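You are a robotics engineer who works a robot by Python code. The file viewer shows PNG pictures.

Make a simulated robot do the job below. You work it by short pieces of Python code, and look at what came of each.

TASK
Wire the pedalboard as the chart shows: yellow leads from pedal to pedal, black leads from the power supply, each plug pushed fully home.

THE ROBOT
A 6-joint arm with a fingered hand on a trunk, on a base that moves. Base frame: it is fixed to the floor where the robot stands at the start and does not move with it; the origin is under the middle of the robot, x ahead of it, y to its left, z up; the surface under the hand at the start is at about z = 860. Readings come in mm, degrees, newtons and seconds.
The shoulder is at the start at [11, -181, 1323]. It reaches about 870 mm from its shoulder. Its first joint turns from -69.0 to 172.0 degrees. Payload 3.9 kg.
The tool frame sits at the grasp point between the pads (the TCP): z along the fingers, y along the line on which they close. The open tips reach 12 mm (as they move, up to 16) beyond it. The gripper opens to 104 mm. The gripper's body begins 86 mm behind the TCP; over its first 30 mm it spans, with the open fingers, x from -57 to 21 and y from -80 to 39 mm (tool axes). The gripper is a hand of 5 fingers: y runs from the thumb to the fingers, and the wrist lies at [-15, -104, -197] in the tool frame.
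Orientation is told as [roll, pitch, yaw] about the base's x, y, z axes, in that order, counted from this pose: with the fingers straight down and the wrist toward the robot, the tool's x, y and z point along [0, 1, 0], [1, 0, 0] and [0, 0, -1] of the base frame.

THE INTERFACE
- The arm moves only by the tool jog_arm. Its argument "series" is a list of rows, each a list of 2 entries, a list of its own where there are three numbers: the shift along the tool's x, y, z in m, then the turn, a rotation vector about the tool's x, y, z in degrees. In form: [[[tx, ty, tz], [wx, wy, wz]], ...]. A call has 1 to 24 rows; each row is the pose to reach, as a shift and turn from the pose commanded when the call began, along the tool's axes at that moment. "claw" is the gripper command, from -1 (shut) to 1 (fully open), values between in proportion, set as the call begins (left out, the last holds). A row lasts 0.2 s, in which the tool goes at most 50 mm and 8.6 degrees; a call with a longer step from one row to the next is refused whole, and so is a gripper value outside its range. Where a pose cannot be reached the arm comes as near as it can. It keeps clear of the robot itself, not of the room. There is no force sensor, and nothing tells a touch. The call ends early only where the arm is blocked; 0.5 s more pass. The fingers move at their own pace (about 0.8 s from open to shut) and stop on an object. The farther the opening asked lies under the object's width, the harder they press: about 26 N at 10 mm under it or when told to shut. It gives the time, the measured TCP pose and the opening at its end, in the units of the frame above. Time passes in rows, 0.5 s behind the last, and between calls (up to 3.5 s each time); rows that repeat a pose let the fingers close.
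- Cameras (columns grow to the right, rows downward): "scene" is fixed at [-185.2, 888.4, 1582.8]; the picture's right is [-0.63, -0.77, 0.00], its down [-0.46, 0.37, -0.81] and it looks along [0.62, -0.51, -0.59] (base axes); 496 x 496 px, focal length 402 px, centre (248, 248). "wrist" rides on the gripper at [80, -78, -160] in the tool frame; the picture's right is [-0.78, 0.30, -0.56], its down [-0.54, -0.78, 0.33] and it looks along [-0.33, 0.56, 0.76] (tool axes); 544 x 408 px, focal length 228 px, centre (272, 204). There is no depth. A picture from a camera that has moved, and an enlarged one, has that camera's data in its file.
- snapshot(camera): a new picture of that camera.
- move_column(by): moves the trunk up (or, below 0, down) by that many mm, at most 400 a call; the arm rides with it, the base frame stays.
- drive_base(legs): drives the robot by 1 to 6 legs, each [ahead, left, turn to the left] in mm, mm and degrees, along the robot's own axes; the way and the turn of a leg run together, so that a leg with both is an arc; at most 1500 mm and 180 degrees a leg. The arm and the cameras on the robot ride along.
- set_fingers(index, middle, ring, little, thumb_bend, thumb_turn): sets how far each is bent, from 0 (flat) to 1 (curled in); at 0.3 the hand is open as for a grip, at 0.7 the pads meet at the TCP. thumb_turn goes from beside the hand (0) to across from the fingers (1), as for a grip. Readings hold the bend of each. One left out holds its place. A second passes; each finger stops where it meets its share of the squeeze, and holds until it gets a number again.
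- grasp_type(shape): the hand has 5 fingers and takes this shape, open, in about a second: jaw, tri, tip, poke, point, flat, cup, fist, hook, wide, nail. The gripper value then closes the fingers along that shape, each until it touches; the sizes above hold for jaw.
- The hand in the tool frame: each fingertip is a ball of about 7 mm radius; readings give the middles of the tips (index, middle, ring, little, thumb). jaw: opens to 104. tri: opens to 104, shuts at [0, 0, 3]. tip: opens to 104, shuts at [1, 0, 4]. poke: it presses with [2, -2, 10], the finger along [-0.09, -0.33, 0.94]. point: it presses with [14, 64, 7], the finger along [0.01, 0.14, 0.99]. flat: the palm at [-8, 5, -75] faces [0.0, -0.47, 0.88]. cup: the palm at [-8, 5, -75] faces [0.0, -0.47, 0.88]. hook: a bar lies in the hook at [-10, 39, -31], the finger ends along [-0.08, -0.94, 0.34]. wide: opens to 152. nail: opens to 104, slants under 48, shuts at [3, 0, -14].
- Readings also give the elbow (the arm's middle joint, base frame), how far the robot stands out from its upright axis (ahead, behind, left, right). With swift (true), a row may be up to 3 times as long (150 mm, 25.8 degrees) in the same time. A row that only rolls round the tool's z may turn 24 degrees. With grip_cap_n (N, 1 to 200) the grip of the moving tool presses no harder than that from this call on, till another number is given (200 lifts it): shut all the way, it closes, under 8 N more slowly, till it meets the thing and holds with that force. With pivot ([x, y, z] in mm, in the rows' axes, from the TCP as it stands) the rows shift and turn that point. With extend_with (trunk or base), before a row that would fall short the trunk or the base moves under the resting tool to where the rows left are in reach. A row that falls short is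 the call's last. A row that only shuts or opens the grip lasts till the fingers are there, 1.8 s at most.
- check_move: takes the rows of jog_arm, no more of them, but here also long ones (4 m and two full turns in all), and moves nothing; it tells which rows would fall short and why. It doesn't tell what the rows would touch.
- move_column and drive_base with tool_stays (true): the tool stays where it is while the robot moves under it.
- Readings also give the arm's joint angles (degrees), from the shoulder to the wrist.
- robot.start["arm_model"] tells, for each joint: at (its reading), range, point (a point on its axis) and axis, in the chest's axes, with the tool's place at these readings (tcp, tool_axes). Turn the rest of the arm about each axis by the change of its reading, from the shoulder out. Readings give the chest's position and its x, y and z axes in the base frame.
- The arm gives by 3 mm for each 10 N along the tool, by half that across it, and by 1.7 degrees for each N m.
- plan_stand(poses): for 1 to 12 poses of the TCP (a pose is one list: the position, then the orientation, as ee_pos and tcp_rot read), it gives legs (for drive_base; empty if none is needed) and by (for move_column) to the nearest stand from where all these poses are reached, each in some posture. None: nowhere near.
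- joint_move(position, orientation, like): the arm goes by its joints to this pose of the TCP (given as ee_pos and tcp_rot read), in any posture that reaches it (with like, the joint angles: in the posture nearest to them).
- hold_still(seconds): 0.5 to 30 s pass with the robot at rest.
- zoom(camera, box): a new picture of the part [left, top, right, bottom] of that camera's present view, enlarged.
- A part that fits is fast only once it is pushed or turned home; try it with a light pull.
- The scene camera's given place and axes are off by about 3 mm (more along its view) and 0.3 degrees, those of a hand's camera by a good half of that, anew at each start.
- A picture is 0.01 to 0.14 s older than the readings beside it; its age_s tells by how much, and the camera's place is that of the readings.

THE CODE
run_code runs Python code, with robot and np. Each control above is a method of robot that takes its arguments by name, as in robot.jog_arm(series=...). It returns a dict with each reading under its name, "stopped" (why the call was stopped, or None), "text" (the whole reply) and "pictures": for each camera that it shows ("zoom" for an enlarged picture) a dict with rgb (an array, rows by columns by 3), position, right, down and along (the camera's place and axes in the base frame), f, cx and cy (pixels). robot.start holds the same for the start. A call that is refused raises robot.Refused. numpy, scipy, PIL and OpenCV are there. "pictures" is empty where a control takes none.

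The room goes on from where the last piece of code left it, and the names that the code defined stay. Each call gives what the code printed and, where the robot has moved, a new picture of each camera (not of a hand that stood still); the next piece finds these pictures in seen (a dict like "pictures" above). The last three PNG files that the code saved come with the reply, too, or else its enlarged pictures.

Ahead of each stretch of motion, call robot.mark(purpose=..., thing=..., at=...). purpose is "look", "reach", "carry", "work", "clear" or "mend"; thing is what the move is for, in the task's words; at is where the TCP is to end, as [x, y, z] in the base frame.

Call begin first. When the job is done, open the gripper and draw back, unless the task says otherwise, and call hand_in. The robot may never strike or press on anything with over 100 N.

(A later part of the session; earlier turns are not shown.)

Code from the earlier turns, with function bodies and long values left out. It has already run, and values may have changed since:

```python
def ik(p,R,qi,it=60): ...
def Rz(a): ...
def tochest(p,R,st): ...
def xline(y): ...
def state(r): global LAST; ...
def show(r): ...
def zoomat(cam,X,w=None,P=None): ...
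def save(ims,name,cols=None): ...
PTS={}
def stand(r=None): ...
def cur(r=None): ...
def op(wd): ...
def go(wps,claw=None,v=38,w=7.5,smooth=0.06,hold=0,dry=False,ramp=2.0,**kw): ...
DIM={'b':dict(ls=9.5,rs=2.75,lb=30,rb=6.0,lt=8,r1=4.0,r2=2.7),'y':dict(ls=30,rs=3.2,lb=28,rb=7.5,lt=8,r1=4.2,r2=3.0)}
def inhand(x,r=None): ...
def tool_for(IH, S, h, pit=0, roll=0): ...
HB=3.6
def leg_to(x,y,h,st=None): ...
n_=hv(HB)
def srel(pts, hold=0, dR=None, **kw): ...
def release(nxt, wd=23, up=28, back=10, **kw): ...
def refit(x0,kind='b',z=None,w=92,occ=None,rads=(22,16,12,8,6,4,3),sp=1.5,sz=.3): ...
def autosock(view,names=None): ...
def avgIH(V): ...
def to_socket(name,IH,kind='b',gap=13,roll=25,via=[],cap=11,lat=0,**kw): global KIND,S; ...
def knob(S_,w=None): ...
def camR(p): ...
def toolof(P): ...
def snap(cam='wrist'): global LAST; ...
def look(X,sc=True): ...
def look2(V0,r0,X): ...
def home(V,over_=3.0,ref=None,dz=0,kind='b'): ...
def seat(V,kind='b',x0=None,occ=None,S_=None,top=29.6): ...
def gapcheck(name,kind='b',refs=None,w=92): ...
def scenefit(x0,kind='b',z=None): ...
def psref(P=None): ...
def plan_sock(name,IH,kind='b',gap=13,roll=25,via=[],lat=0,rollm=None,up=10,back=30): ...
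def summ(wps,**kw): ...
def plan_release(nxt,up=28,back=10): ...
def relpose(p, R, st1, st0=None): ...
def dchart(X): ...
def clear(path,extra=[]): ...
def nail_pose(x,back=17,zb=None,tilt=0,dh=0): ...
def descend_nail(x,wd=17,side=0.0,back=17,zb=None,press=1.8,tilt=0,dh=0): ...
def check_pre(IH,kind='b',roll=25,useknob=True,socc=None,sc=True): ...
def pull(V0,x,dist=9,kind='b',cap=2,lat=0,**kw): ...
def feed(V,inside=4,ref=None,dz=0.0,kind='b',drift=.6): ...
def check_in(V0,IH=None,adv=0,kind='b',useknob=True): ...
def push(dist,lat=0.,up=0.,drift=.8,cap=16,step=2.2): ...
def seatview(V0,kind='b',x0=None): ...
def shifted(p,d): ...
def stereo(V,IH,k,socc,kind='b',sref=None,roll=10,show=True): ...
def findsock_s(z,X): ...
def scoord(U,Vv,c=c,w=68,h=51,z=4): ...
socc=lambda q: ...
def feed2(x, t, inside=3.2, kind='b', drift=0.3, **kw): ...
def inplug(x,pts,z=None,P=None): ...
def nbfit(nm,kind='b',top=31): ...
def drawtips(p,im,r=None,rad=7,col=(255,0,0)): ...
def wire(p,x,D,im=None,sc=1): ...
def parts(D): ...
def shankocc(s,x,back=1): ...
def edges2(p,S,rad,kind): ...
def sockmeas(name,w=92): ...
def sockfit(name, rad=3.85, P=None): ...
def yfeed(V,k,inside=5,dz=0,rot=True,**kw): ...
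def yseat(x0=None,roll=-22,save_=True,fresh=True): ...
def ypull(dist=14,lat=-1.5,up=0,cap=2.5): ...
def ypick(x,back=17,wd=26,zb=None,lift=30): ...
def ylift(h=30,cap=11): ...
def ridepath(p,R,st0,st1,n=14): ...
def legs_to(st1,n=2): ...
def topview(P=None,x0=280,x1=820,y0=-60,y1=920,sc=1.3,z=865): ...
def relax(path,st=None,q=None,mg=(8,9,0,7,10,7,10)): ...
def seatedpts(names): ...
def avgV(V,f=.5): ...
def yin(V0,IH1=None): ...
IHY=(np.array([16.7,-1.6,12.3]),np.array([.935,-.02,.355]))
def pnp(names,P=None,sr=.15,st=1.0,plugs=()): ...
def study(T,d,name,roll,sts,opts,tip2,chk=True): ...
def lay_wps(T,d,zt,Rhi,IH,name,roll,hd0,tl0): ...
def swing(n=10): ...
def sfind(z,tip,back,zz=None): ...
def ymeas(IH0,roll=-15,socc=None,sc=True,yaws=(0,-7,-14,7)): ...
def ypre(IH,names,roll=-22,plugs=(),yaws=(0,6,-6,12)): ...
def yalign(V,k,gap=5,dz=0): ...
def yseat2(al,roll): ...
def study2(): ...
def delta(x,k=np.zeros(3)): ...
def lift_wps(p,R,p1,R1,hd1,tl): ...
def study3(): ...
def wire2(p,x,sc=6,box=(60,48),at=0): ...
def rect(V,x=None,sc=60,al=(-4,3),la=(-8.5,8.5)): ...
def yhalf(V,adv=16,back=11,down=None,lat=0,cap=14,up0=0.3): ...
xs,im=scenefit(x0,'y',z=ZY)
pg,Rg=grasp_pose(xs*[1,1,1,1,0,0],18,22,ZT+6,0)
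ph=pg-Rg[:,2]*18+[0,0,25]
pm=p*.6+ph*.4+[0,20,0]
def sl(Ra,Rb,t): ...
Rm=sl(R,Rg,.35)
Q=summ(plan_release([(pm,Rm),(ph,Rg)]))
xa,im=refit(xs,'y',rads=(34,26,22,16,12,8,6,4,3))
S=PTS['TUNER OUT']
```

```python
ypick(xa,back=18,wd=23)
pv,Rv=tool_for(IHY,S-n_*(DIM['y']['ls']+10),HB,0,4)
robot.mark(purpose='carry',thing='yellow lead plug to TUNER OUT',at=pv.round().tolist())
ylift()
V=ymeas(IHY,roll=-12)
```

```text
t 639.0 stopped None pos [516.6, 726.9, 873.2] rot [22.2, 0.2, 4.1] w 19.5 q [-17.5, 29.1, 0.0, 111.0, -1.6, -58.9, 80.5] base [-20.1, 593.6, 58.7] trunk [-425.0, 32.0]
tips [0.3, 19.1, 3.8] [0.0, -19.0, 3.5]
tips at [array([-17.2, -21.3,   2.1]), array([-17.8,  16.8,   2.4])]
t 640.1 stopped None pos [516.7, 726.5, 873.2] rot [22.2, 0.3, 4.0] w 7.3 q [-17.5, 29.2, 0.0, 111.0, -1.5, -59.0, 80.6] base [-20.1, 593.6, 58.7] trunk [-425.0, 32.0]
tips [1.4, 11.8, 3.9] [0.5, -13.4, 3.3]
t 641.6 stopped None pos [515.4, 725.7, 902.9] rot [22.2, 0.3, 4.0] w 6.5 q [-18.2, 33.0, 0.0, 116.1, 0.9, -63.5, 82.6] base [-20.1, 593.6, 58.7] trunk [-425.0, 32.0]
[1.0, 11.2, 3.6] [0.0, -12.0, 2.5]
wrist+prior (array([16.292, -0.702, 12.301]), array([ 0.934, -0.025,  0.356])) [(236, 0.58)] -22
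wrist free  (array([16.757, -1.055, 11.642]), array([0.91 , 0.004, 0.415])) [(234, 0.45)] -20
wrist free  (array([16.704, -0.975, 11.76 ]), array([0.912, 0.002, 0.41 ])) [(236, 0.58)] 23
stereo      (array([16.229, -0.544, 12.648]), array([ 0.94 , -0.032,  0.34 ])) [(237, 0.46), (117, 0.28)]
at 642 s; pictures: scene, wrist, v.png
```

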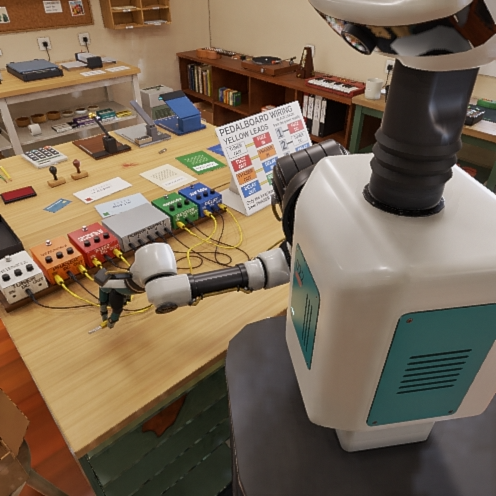

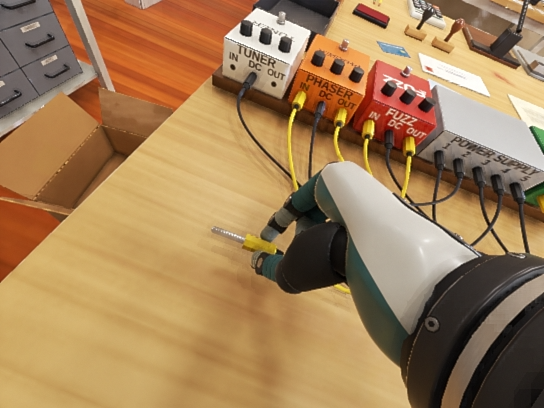

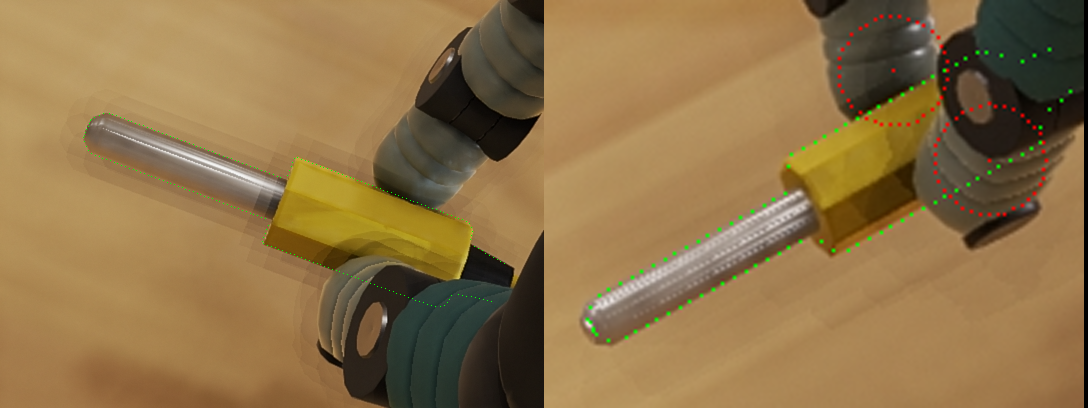

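```python
IH=inhand(V['x']);print(IH)
st1=(xline(775)+4,775,59.5,0)
pv,Rv=tool_for(IH,S-n_*130+[0,22,34],HB+40,0,2); p1,R1=relpose(pv,Rv,st1)
p,R=cur()
w1=[(p+[22,-6,24],sl(R,R1,.3)),(p1,R1)];print(p,w1[0][0],p1,pv);Q=summ(w1);print(leg_to(*st1[:3]))
```

```text
(array([16.2, -0.5, 12.6]), array([ 0.9, -0. ,  0.3]))
[515.5 725.1 902.3] [537.5 719.1 926.3] [612.1 618.  942.5] [597.7 808.2 942.5]
10 min [-19.1  31.3   0.  111.3  -4.3 -96.8  84.5   0. ] max [-12.6  46.5   0.  117.6   5.9 -65.  126.8   0. ] step 6.4848062645056075
[148.4966989529361, 105.11651662005, 0.7999999999999972]
at 642 s; pictures: none, as the robot has not moved
```

```python
st1=(xline(750)+4,750,59.5,0)
pv,Rv=tool_for(IH,S-n_*125+[0,45,34],HB+35,0,2); p1,R1=relpose(pv,Rv,st1)
w1=[(p+[25,-6,24],sl(R,R1,.3)),(p1,R1)];print(p1,pv);Q=summ(w1)
go(w1)
r=robot.drive_base(legs=[leg_to(*st1[:3])]);state(r);show(r)
go(plan_sock('TUNER OUT',IH,'y',gap=10,lat=-.3,roll=4,up=12,rollm=4,back=22),v=26)
V=ypre(IH,['TUNER IN','TUNER OUT'],roll=-18,plugs=[('TUNER DC','b'),('PHASER IN','y'),('PHASER OUT','y')])
```

```text
[615.5 667.6 942.5] [601.6 832.8 942.5]
11 min [ -19.1   29.8    0.   101.5   -8.9 -102.5   84.5    0. ] max [  3.5  33.3   0.  117.4   0.4 -64.9 116.3   0. ] step 5.741295539326998
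t 644.5 stopped None pos [615.2, 669.0, 943.2] rot [19.7, 1.9, -54.4] w 6.5 q [4.7, 30.0, 0.0, 100.1, -10.0, -102.3, 116.1] base [-20.1, 593.6, 58.7] trunk [-425.0, 32.0]
tips [1.0, 11.2, 3.6] [0.0, -12.0, 2.5]
t 646.7 stopped None pos [600.4, 834.8, 942.9] rot [19.7, 2.0, -53.6] w 7.6 q [4.8, 30.0, 0.0, 100.0, -9.9, -102.3, 116.1] base [-34.8, 749.9, 59.8] trunk [-425.0, 32.0]
t 648.6 stopped None pos [681.8, 803.9, 909.0] rot [19.4, 3.9, -88.3] w 7.6 q [26.2, 29.4, 0.0, 62.1, -10.3, -102.4, 137.5] base [-34.8, 749.8, 59.8] trunk [-425.0, 32.0]
tips [1.0, 11.2, 3.6] [0.0, -12.0, 2.5]
in hand (array([16.304, -0.636, 12.648]), array([ 0.939, -0.044,  0.34 ])) [(230, 0.56)] -24 reading minus picture pose [-1.726  0.53   0.017]
tip rel socket (along,left,up) [-9.  -0.1  0.4] shoulder [-38.6  -0.4   0.5] dh 0.7 pitch -0.2
free    (array([16.605, -0.865, 12.248]), array([ 0.923, -0.023,  0.385])) [(222, 0.57)] -23 [-8.8 -0.4 -0.6]
free    (array([16.772, -1.063, 11.894]), array([ 0.916, -0.014,  0.401])) [(223, 0.42)] -13 [-8.8 -0.5 -0.7]
free    (array([16.781, -1.046, 11.887]), array([ 0.916, -0.014,  0.402])) [(223, 0.52)] 24 [-8.8 -0.5 -0.7]
tip rel socket (along,left,up) [-8.8 -0.5 -0.7] shoulder [-38.4  -0.1   1.4] dh -0.8 pitch -4.0
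TUNER IN [-19.6  -6.6] 0.28; TUNER OUT [-14.8  -8.2] 0.25; 
TUNER DC [2.7 1.2 0. ] dh 3.2 [(105, 0.83)] camera left/up 0.175
PHASER IN [ 3.  -0.8  0. ] dh -0.7 [(123, 0.24)] camera left/up 0.554
PHASER OUT [ 3.1 -1.3  0. ] dh -0.9 [(105, 0.28)] camera left/up 0.877
socket in the picture frame (along,left,up) [2.2 0.1 1.4] +- [0.2 0.1 0.4] res [ 0.1  0.4 -0.  -0.2 -5.6  0.2  0.4]
tip against socket [-11.1  -0.2  -1. ] free [-11.   -0.6  -2.1]
at 649 s; pictures: scene, wrist, v.png
```

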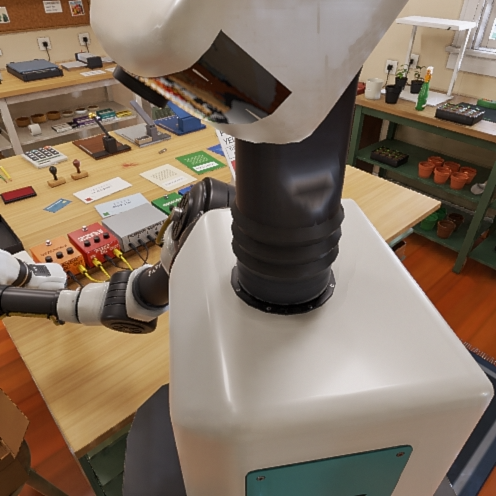

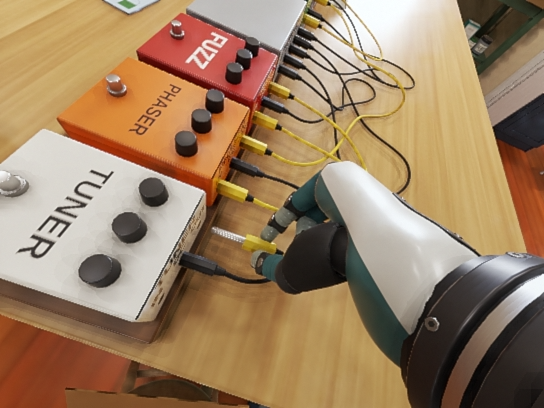

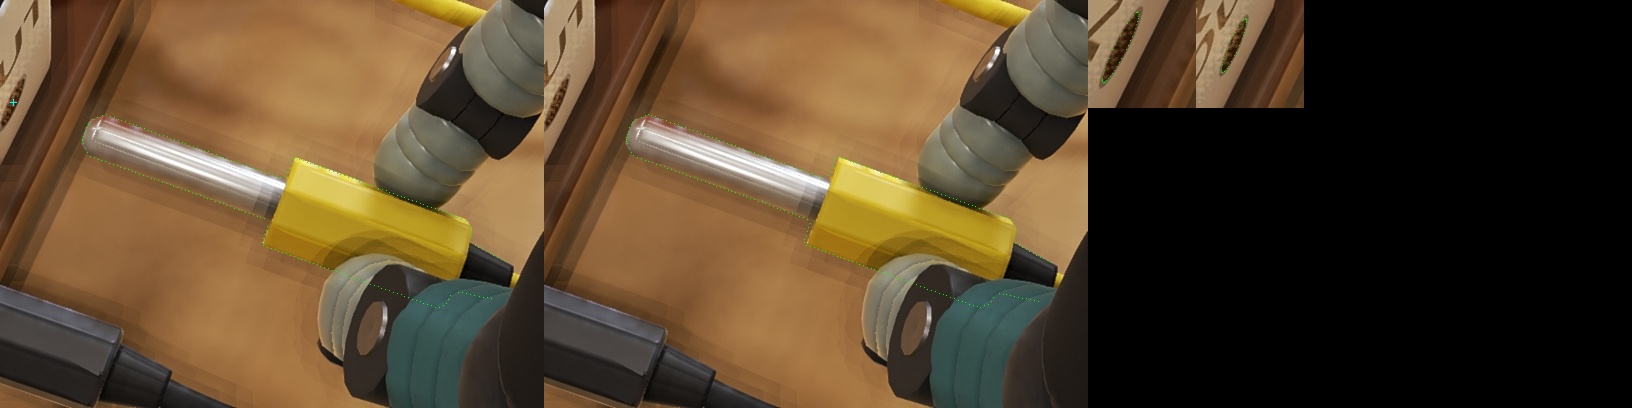

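```python
k2,ims=pnp(['TUNER IN','TUNER OUT'],plugs=[('PHASER IN','y'),('PHASER DC','b'),('PHASER OUT','y')]);print(V['t']-k2)
o,ims2=seatedpts([('TUNER DC','b'),('PHASER IN','y'),('PHASER DC','b')])
save(ims2,'a.png')
```

```text
TUNER IN [-19.6  -6.6] 0.28; TUNER OUT [-14.8  -8.1] 0.25; 
PHASER IN [ 3.  -0.8  0. ] dh -0.7 [(123, 0.24)] camera left/up 0.554
PHASER DC [ 5.  -0.3 -0. ] dh -0.7 [(103, 0.27)] camera left/up 0.715
PHASER OUT [ 3.  -1.3  0. ] dh -0.9 [(102, 0.29)] camera left/up 0.877
socket in the picture frame (along,left,up) [2.2 0.  1.2] +- [0.2 0.1 0.4] res [ 0.2  0.1 -0.1 -0.2  0.4 -2.2  1. ]
[-11.2  -0.1  -0.8]
TUNER DC [2.5 1.2 0. ] dh 3.3 [(106, 0.79)] camera left/up 0.175
PHASER IN [ 3.  -0.8  0. ] dh -0.7 [(123, 0.23)] camera left/up 0.554
PHASER DC [ 4.7 -0.3 -0. ] dh -0.7 [(106, 0.26)] camera left/up 0.715
at 649 s; pictures: a.png
```

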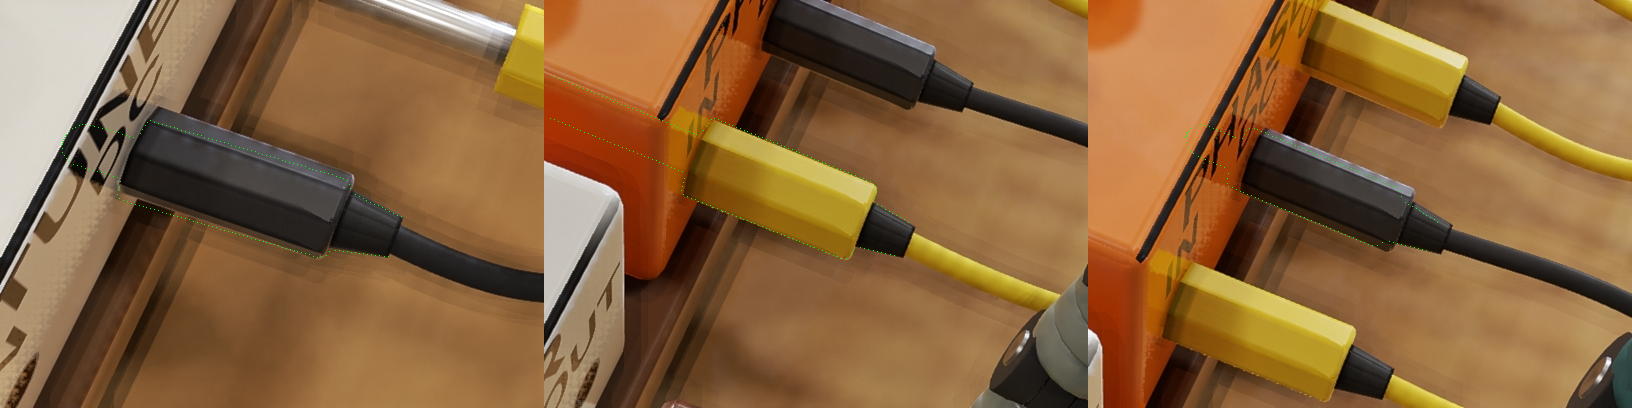

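```python
kk=(V['k']+k2)/2
pe,_=tool_for(IH,S,HB,0,4)
robot.mark(purpose='work',thing='push the yellow plug into TUNER OUT',at=pe.round().tolist())
W=avgV(V,.2);yfeed(W,kk,inside=7)
V2=yin(W)
```

```text
asked [18.   0.5  0.3] moved [16.3 -0.5  0.7] turn [-0.1 -1.2 -0.5] w 7.6 [1.0, 11.2, 3.6] [0.0, -12.0, 2.5] None
in hand (array([16.159, -1.156, 12.506]), array([ 0.934, -0.065,  0.352])) was (array([16.398, -0.721, 12.497]), array([ 0.935, -0.038,  0.352])) [(179, 0.68)]
tip rel socket (along,left,up) [7.8 0.6 1.6] shoulder [-21.8  -0.1   1.4] dh 1.4 pitch 0.3
at 651 s; pictures: scene, wrist, v.png
```

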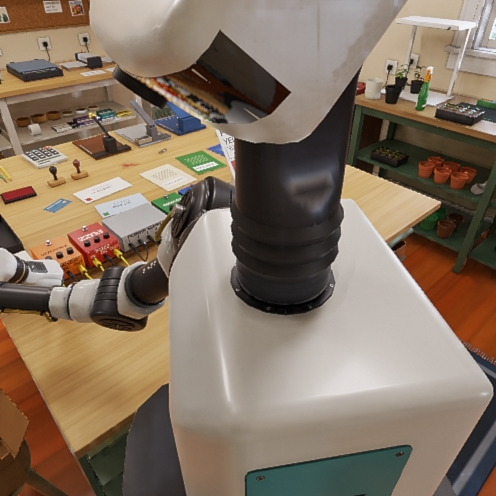

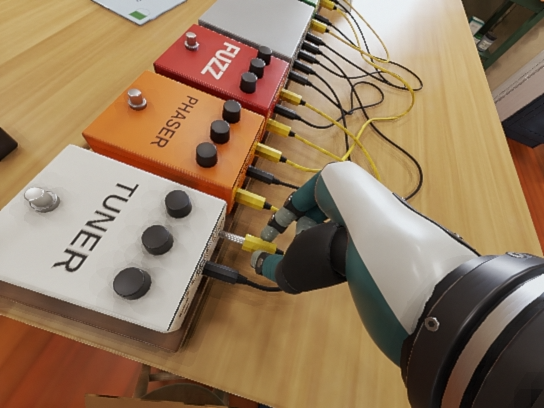

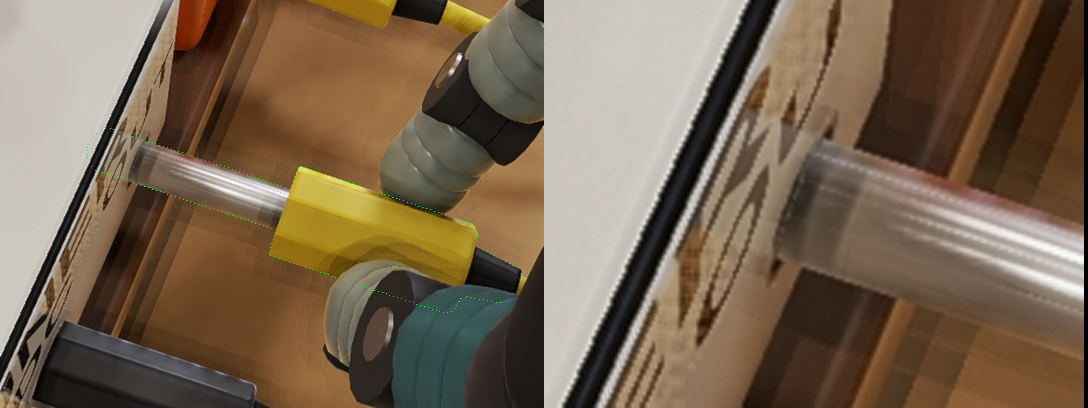

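```python
V3=yhalf(V2,adv=14,back=8.5,cap=11,lat=.2)
```

```text
tips above the middle line by 3.3
asked [14.   0.2  0.3] moved [12.2 -0.4  2.7] turn [-0.  -0.1  0. ] w 7.4 [1.7, 5.7, 2.8] [-0.3, -5.6, 1.1] None
asked [-8.5  0.2 -4.1] moved [-7.   1.7 -6.9] turn [0.1 0.2 0.2] w 17.4 [0.6, 15.8, 3.7] [-0.3, -16.0, 3.0] None
asked [0 0 0] moved [-0.  -0.5  0.4] turn [-0.  -0.1 -0.1] w 7.4 [0.4, 9.7, 3.8] [-0.1, -10.1, 2.1] None
shoulder [-18.1   0.7  -0. ] dh -0.9 edge 2.6 shoulder-edge -20.75 [(166, 0.9)] in hand [14.5 -0.9  9.6]
shoulder [-18.1   0.7  -0.1] dh -0.9 edge 2.6 shoulder-edge -20.73 [(168, 0.86)] in hand [14.5 -0.9  9.6]
shoulder [-10.8   0.7  -0. ] dh -0.1 edge 2.6 shoulder-edge -13.39 [(90, 0.37)] in hand [21.4 -1.1 12.2]
now [-18.1   0.7  -0. ] 1.1
at 655 s; pictures: scene, wrist, v.png
```

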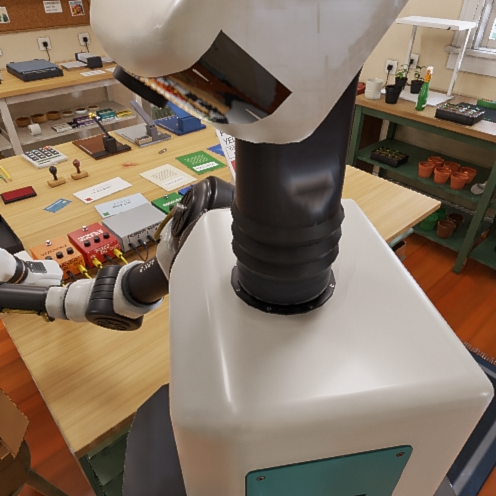

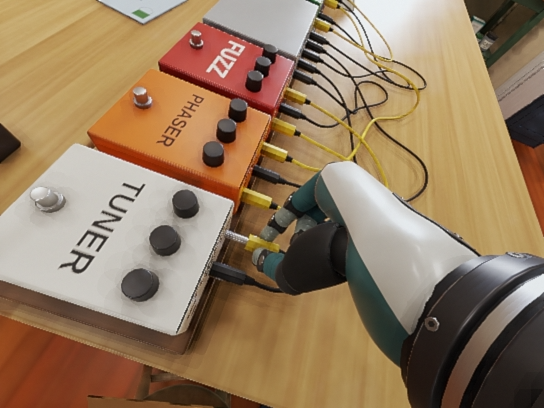

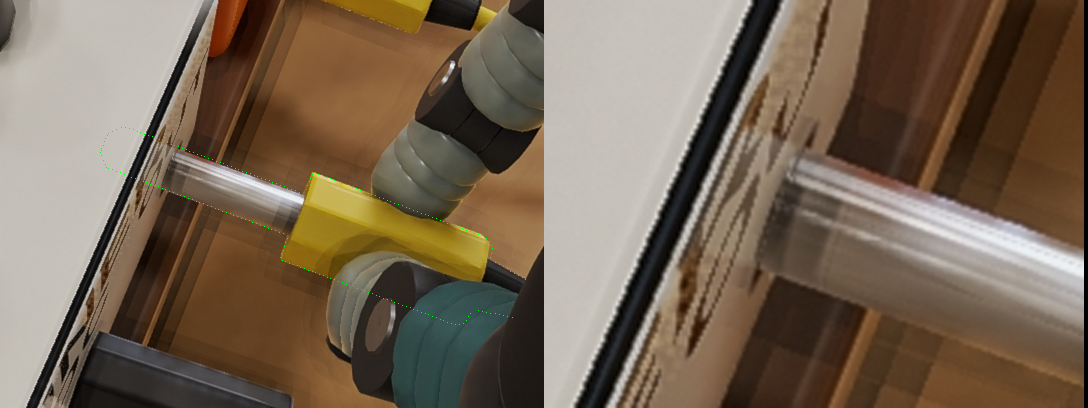

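```python
push(28,0,up=.3,drift=.6,cap=25,step=2.8)
W4=yseat2((-8,-3,2),V3['x'][5]);print(delta(W4['x']))
```

```text
asked [28.   0.6  0.3] moved [26.5  1.3  7.4] turn [ 0.3 -0.2  0.1] w 3.6 [2.8, 2.2, 1.7] [-3.9, -5.1, 1.3] None
shoulder [-8.  -1.3  0. ] dh -0.9 edge 2.9 shoulder-edge -10.92 [(23, 0.48)] in hand [-5.1  3.9 10.1]
shoulder [-3.  -1.2  0. ] dh -0.5 edge 2.9 shoulder-edge -5.91 [(23, 0.45)] in hand [-0.5  3.7 11.9]
shoulder [ 0.8 -1.8  0. ] dh -0.6 edge 2.9 shoulder-edge -2.07 [(17, 0.1)] in hand [ 3.2  4.1 13.3]
8.6
at 658 s; pictures: scene, wrist, v.png
```

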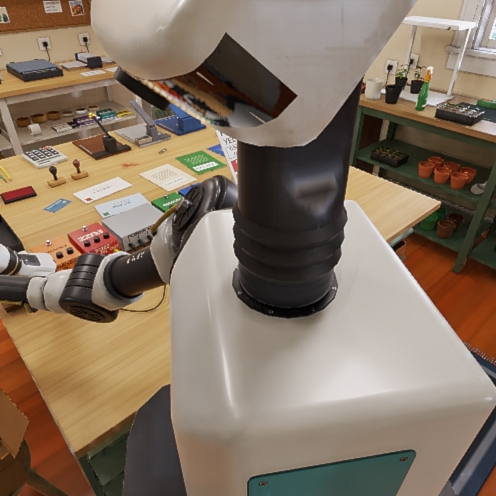

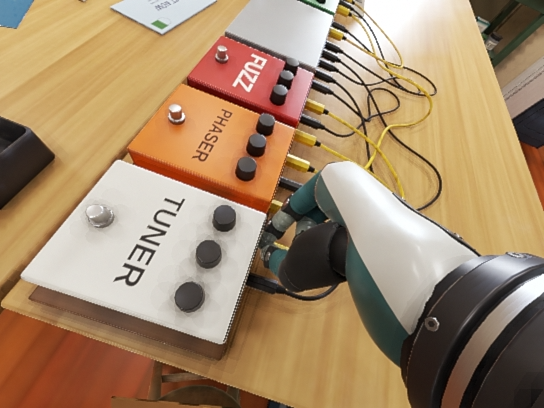

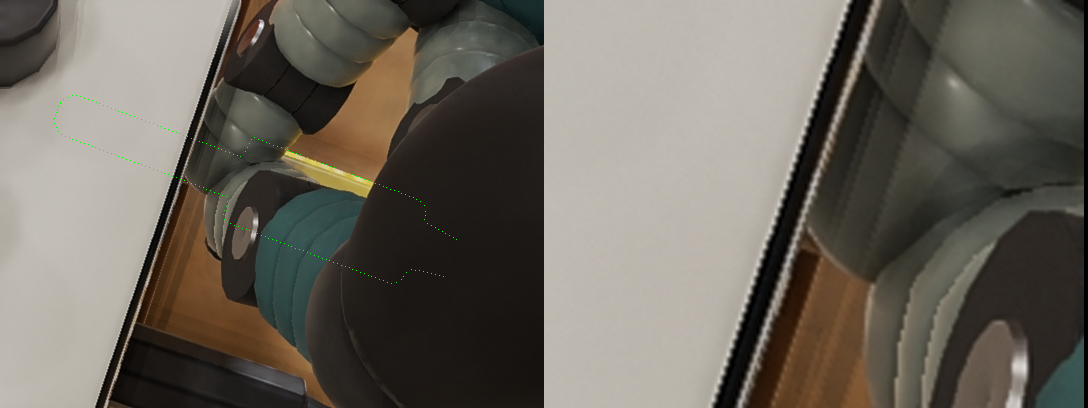

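```python
robot.mark(purpose='mend',thing='re-grip the yellow plug in TUNER OUT',at=(cur()[0]-n_*24-[0,0,7]).round().tolist())
srel([(-1,0,0),(-4,0,0),(-10,-.2,-.3),(-17,-.4,-.6),(-23,-.6,-1),(-26,-.6,-1)],claw=op(17),grip_cap_n=25)
W4=yseat2((-18,-14,-10,-6),V3['x'][5]);print(delta(W4['x']))
```

```text
asked [-26.   -0.6  -1. ] moved [-27.5  -2.6  -8.4] turn [-0.2  0.1 -0.1] w 16.6 [0.0, 16.1, 4.3] [0.9, -16.0, 3.1] None
shoulder [-19.1  -0.6  -0. ] dh -0.4 edge 1.55 shoulder-edge -20.68 [(141, 0.61)] in hand [12.7 -0.3  8.6]
shoulder [-10.4  -0.9  -0.1] dh -0.5 edge 1.55 shoulder-edge -11.94 [(208, 0.92)] in hand [20.9 -0.4 11.7]
shoulder [-10.4  -0.9  -0.1] dh -0.5 edge 1.55 shoulder-edge -11.94 [(207, 0.97)] in hand [20.9 -0.4 11.8]
shoulder [-10.4  -0.9  -0.1] dh -0.5 edge 1.55 shoulder-edge -11.94 [(208, 0.9)] in hand [20.8 -0.4 11.8]
0.9
at 660 s; pictures: scene, wrist, v.png
```

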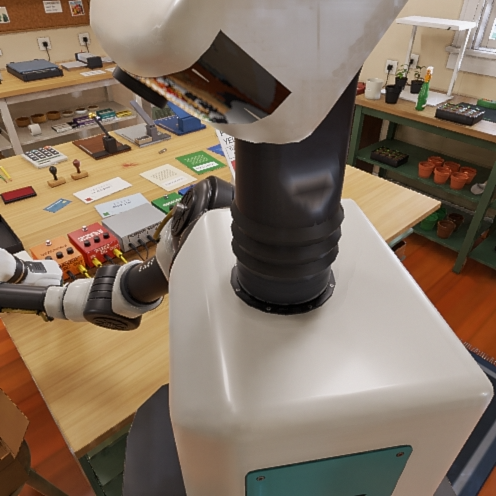

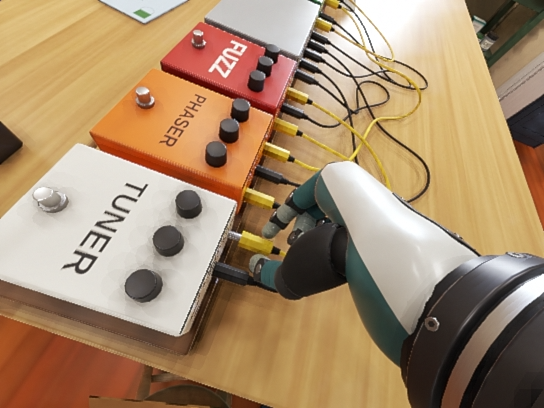

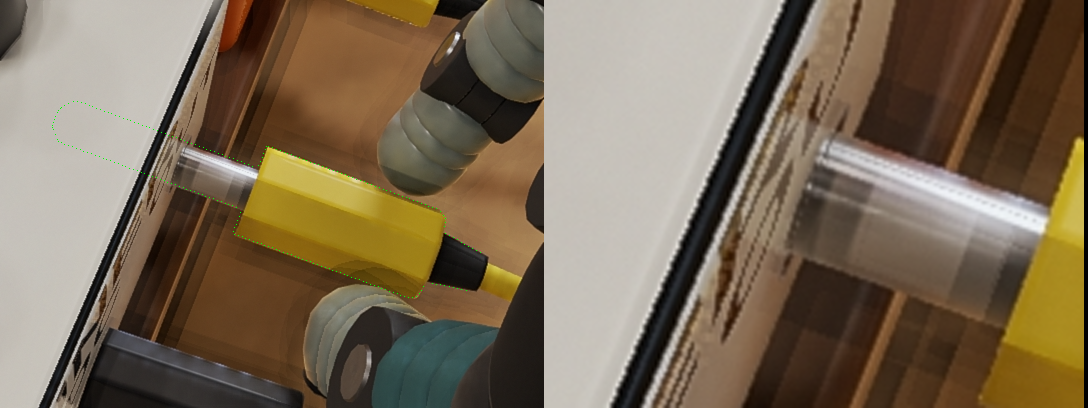

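```python
srel([(1.5,0,-.8),(3,0,-1.4)],claw=-1,grip_cap_n=22)
W4=yseat2((-11,-9),V3['x'][5]);print(delta(W4['x']),W4['x'])
```

```text
asked [ 3.   0.  -1.4] moved [ 2.5 -0.3 -2. ] turn [0.1 0.2 0.1] w 8.7 [2.0, 10.8, 5.2] [0.2, -12.1, 2.1] None
shoulder [-9.3 -0.3 -0.1] dh -0.5 edge 2.5 shoulder-edge -11.79 [(153, 0.7)] in hand [20.2 -1.5  8.9]
shoulder [-9.3 -0.2 -0.1] dh -0.2 edge 2.55 shoulder-edge -11.87 [(149, 0.69)] in hand [20.1 -1.5  8.8]
-1.6 [732.3 807.1 902.    3.1  -0.  -23.8]
at 661 s; pictures: scene, wrist, v.png
```

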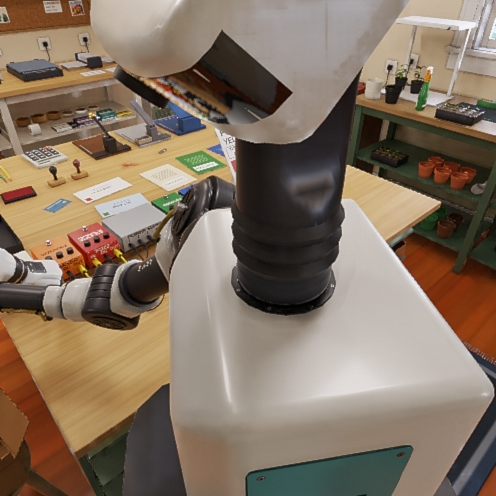

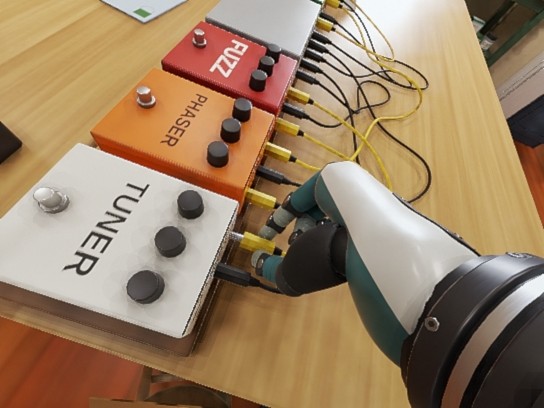

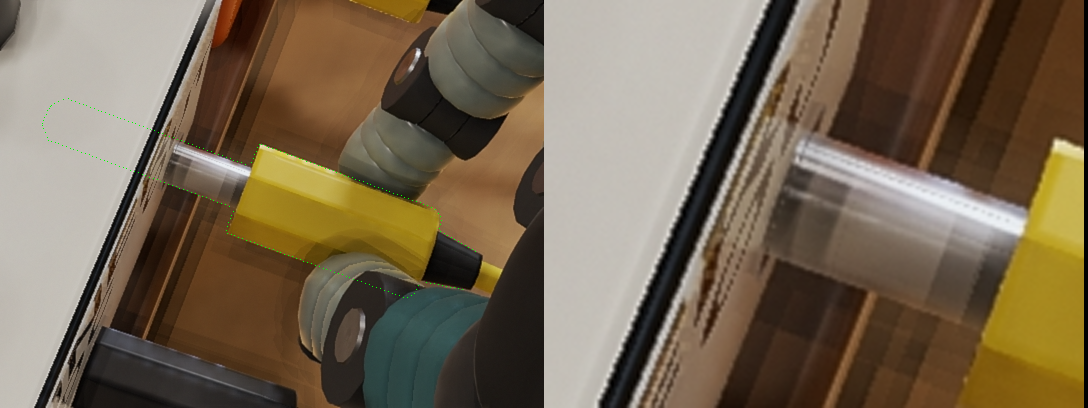

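```python
robot.mark(purpose='work',thing='push the yellow plug home in TUNER OUT',at=(cur()[0]+n_*14).round().tolist())
push(19,0,up=.4,drift=.5,cap=24,step=2.4)
W4=yseat2((-5,-1,2.5),V3['x'][5]);print(delta(W4['x']))
```

```text
asked [19.   0.5  0.4] moved [13.7  0.2  2. ] turn [-0.1  0.7 -0.2] w 6.5 [1.2, 11.1, 4.9] [-1.9, -10.6, 2.1] None
shoulder [-6.3  0.4 -0. ] dh -0.6 edge 2.4 shoulder-edge -8.74 [(37, 0.57)] in hand [ 9.8 -0.8  5.7]
shoulder [2.1 0.  0. ] dh -0.6 edge 2.4 shoulder-edge -0.33 [(61, 0.34)] in hand [17.7 -0.8  8.6]
shoulder [ 2.1 -0.   0. ] dh -0.6 edge 2.4 shoulder-edge -0.33 [(60, 0.3)] in hand [17.7 -0.7  8.6]
-0.9
at 663 s; pictures: scene, wrist, v.png
```

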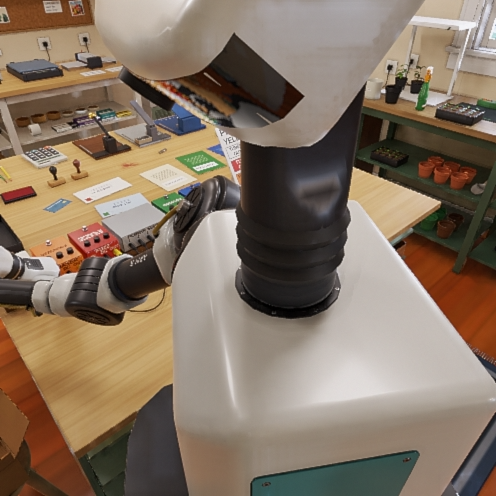

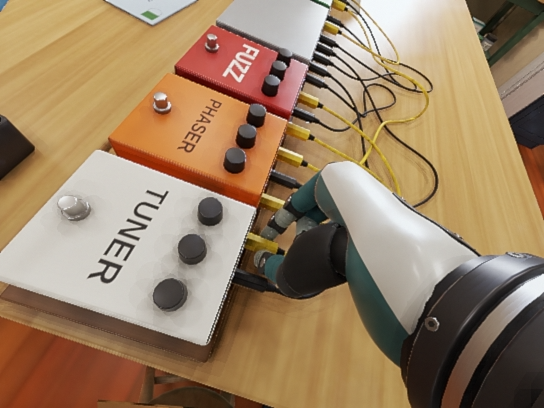

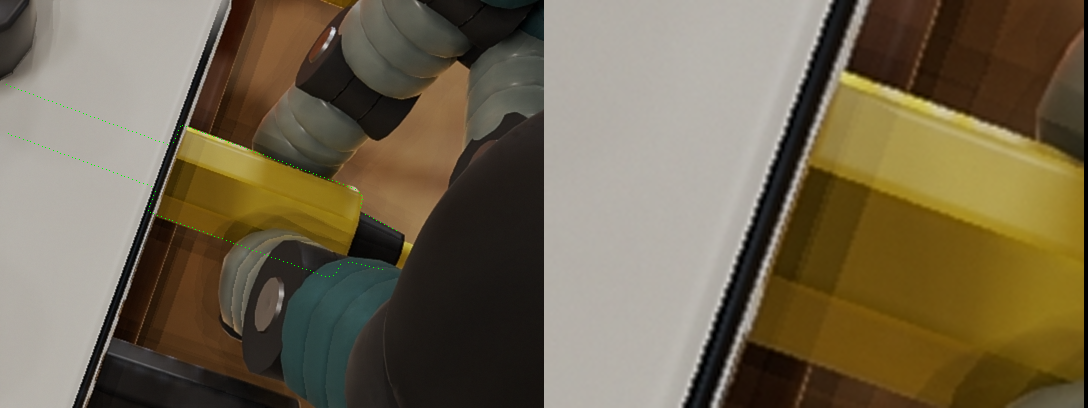

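```python
robot.mark(purpose='work',thing='light pull on the yellow plug in TUNER OUT',at=(cur()[0]-n_*7).round().tolist())
ypull(14,-1.0,up=-.3)
W5=yseat2((-1,2.5),V3['x'][5])
o,ims=seatedpts([('TUNER OUT','y'),('PHASER IN','y'),('PHASER OUT','y')]);save(ims,'a.png')
```

```text
asked [-14.   -1.   -0.3] moved [-7.6 -1.4  1.3] turn [ 0.1 -0.6  0.2] w 7.2 [0.9, 11.3, 5.6] [3.1, -13.7, 3.3] None
shoulder [ 0.8 -0.1 -0. ] dh -1.5 edge 1.15 shoulder-edge -0.36 [(94, 0.27)] in hand [23.7 -1.2 11.8]
shoulder [ 0.8 -0.1 -0. ] dh -1.5 edge 1.1 shoulder-edge -0.33 [(94, 0.2)] in hand [23.7 -1.2 11.8]
TUNER OUT [ 0.8  0.  -0. ] dh -1.2 [(76, 0.23)] camera left/up 0.345
PHASER IN [ 0.5 -0.7 -0. ] dh -0.1 [(96, 0.1)] camera left/up 0.568
PHASER OUT [ 0.8 -0.1 -0. ] dh -0.3 [(71, 0.2)] camera left/up 0.897
at 665 s; pictures: scene, wrist, v.png, a.png
```

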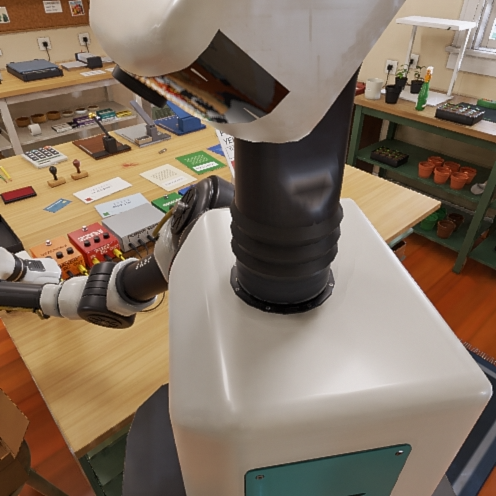

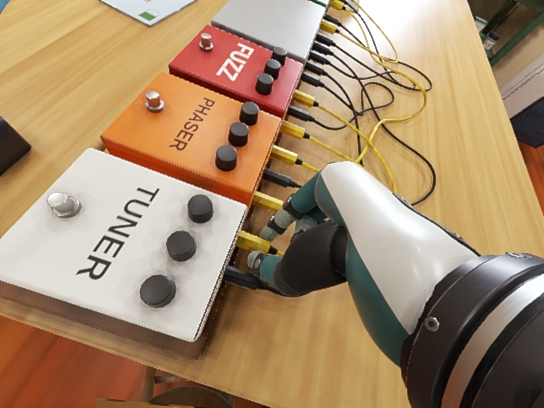

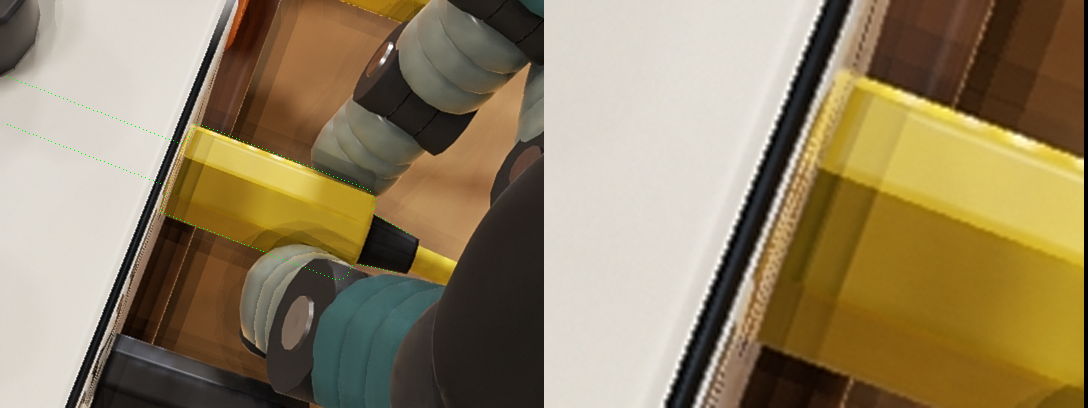

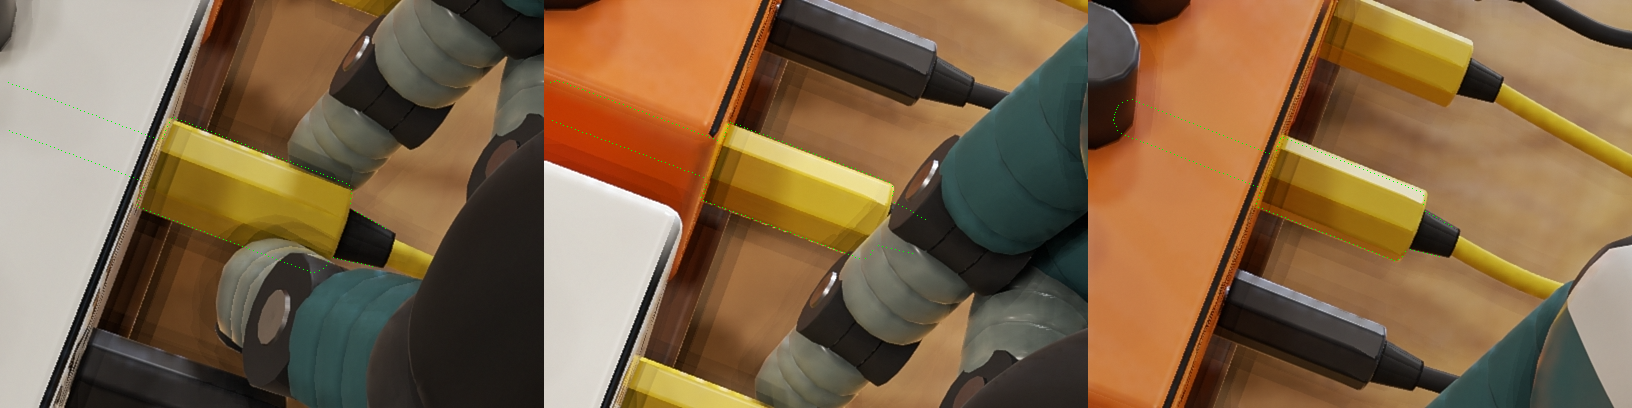

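```python
p,R=cur();pf=np.array([590,720,1010.]);Rf=Rz(15)@R
robot.mark(purpose='clear',thing='let go of the last plug and draw back',at=pf.tolist())
pmid=p-R[:,2]*55-n_*22
Q=summ(plan_release([(pmid,R),(pf,Rf)]))
release([(pmid,R)],wd=19)
go([(pf,Rf)],claw=1)
snap();snap('scene');print(PTS.keys())
```

```text
8 min [ -32.2   29.9    0.    53.6  -11.9 -115.   136.9    0. ] max [ 30.9  90.9   0.  125.9  56.1 -96.5 172.   54.6] step 33.39414044613839
t 667.1 stopped None pos [674.5, 800.1, 955.0] rot [20.7, 3.9, -88.7] w 17.7 q [24.3, 31.9, 0.0, 72.5, -8.8, -110.5, 136.8] base [-34.8, 749.8, 59.8] trunk [-425.0, 32.0]
[[  21.    33.4    0.    77.2   -6.2 -112.4  137.     0. ]
 [  14.4   37.1    0.    87.1   -1.2 -115.   137.9    1.9]
 [   4.9   44.1    0.    99.6    8.1 -115.   142.4   15.3]
 [  -8.6   57.8    0.   112.3   24.6 -115.   155.1    4. ]
 [ -31.1   89.7    0.   123.3   53.8  -97.4  172.    32.6]
 [ -31.5   89.7    0.   125.8   55.2  -98.2  172.    56.3]]
Traceback (most recent call last):
  File "code265", line 7, in <module>
    go([(pf,Rf)],claw=1)
    ~~^^^^^^^^^^^^^^^^^^
  File "code19", line 7, in go
    if not dry: raise Exception('ik')
                ^^^^^^^^^^^^^^^^^^^^^
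Exception: ik
at 667 s; pictures: scene, wrist
```

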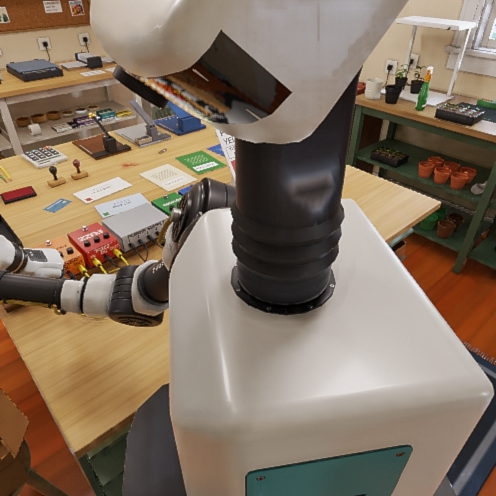

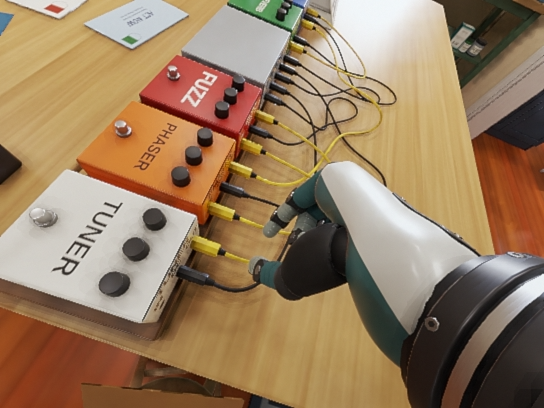

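```python
snap();print(list(PTS.keys()))
zs=[zoomat('wrist',(PTS[a]+PTS[b])/2-n_*15,w) for a,b,w in (('TUNER DC','PHASER IN',130),('PHASER DC','FUZZ IN',110),('FUZZ DC','FUZZ OUT',92))]
zs+=[zoomat('wrist',np.array(u),92) for u in ((290,70),(305,34))]
save(zs,'a.png',cols=3)
p,R=cur()
for pf,yw in (((620,780,1010),40),((600,780,1020),60),((630,770,1000),35),((600,760,1020),60)):
    Q=summ([(np.array(pf,float),Rz(yw)@R)]);print(pf,yw,Q[-1])
```

```text
['1', '2', '3', '4', '5', 'DELAY DC', 'DELAY IN', 'DELAY OUT', 'FUZZ DC', 'FUZZ IN', 'FUZZ OUT', 'PHASER DC', 'PHASER IN', 'PHASER OUT', 'REVERB DC', 'REVERB IN', 'REVERB OUT', 'TUNER DC', 'TUNER IN', 'TUNER OUT', 'b10b', 'b3b', 'b4b', 'b5b', 'b6b', 'b7b', 'b8b', 'b9b', 'chartL', 'i11', 'i3', 'i4', 't11', 't3', 't4', 'y1b', 'y1t', 'y2b', 'y2t', 'y3b', 'y3t', 'y4t', 'y5b', 'y5t', 'y6b', 'y6t']
8 min [ -25.1   32.9    0.    75.9   -7.2 -111.4  129.9    0. ] max [ 21.8  79.8   0.  119.4  35.3 -89.3 152.3  16.3] step 21.666487843071813
(620, 780, 1010) 40 [-25.   79.6   0.  119.4  35.3 -89.6 151.2  16.3]
11 min [ -22.1   32.8    0.    75.8   -7.3 -111.   128.8    0. ] max [ 21.8  67.4   0.  128.   33.2 -92.6 140.3 116.5] step 14.650799819149455
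(600, 780, 1020) 60 [-22.1  67.4   0.  128.   33.2 -92.7 130.3 116.5]
7 min [ -23.7   33.     0.    76.1   -7.1 -111.2  131.5    0. ] max [ 21.6  76.9   0.  115.5  33.  -90.7 151.7   1.4] step 13.020719756588846
(630, 770, 1000) 35 [-23.7  76.9   0.  115.5  33.  -90.7 151.7   1.4]
11 min [ -35.2   32.9    0.    75.9   -7.2 -111.   130.4    0. ] max [ 21.7  88.7   0.  132.7  46.4 -80.1 159.5 148.7] step 30.05745603504039
(600, 760, 1020) 60 [-35.1  88.7   0.  132.7  46.4 -80.9 148.4 148.7]
at 667 s; pictures: a.png
```

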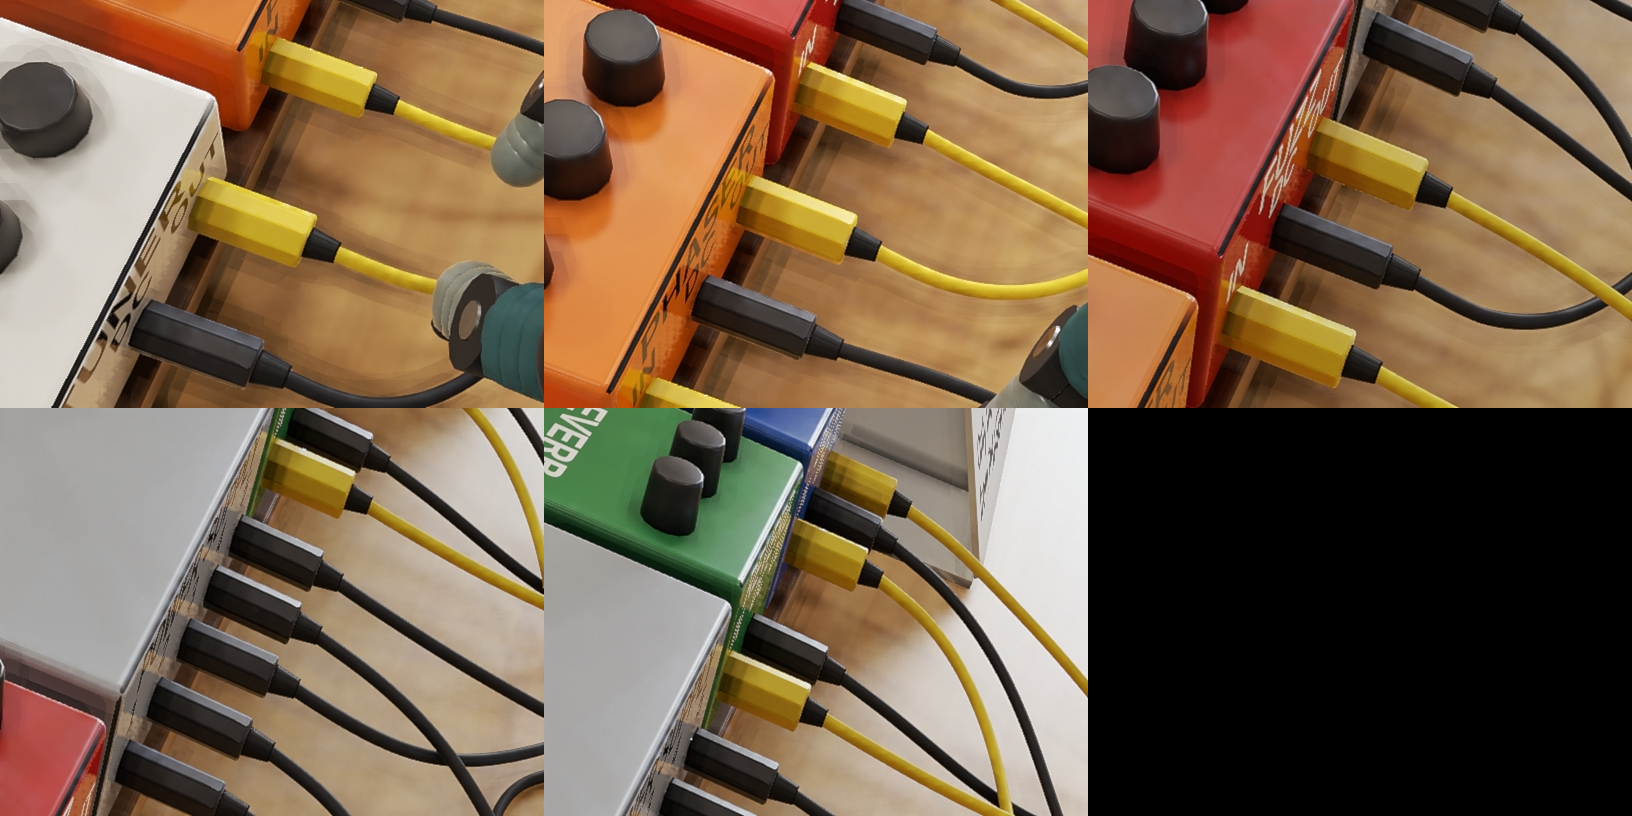

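```python
p,R=cur();pf=np.array([630,815,1000.]);Rf=Rz(20)@R
Q=summ([(pf,Rf)]);print(Q[-1])
assert Q[:,7].max()<1 and Q[:,1].max()<65
robot.mark(purpose='clear',thing='open the hand and draw back from the pedalboard',at=pf.tolist())
go([(pf,Rf)],claw=1,v=24)
snap();snap('scene')
z1_=zoomat('wrist',np.array([640,600,870.]),260)
z2_=zoomat('wrist',np.array([660,430,870.]),130)
z3_=zoomat('scene',np.array((95,262)),190)
save([z1_,z2_,z3_],'a.png')
```

```text
5 min [  11.6   32.6    0.    76.2   -7.6 -115.   125.9    0. ] max [  22.    36.8    0.    99.2   -2.4 -111.5  136.     0.8] step 8.418329167490825
[  11.6   36.8    0.    99.2   -2.4 -115.   125.9    0.8]
t 668.7 stopped None pos [628.7, 814.1, 1001.3] rot [20.8, 3.9, -68.6] w 102.5 q [12.7, 36.1, 0.0, 98.3, -3.7, -114.8, 125.1] base [-34.8, 749.8, 59.8] trunk [-425.0, 32.0]
tips [-0.4, 57.0, 3.2] [0.1, -58.9, 1.0]
at 669 s; pictures: scene, wrist, a.png
```

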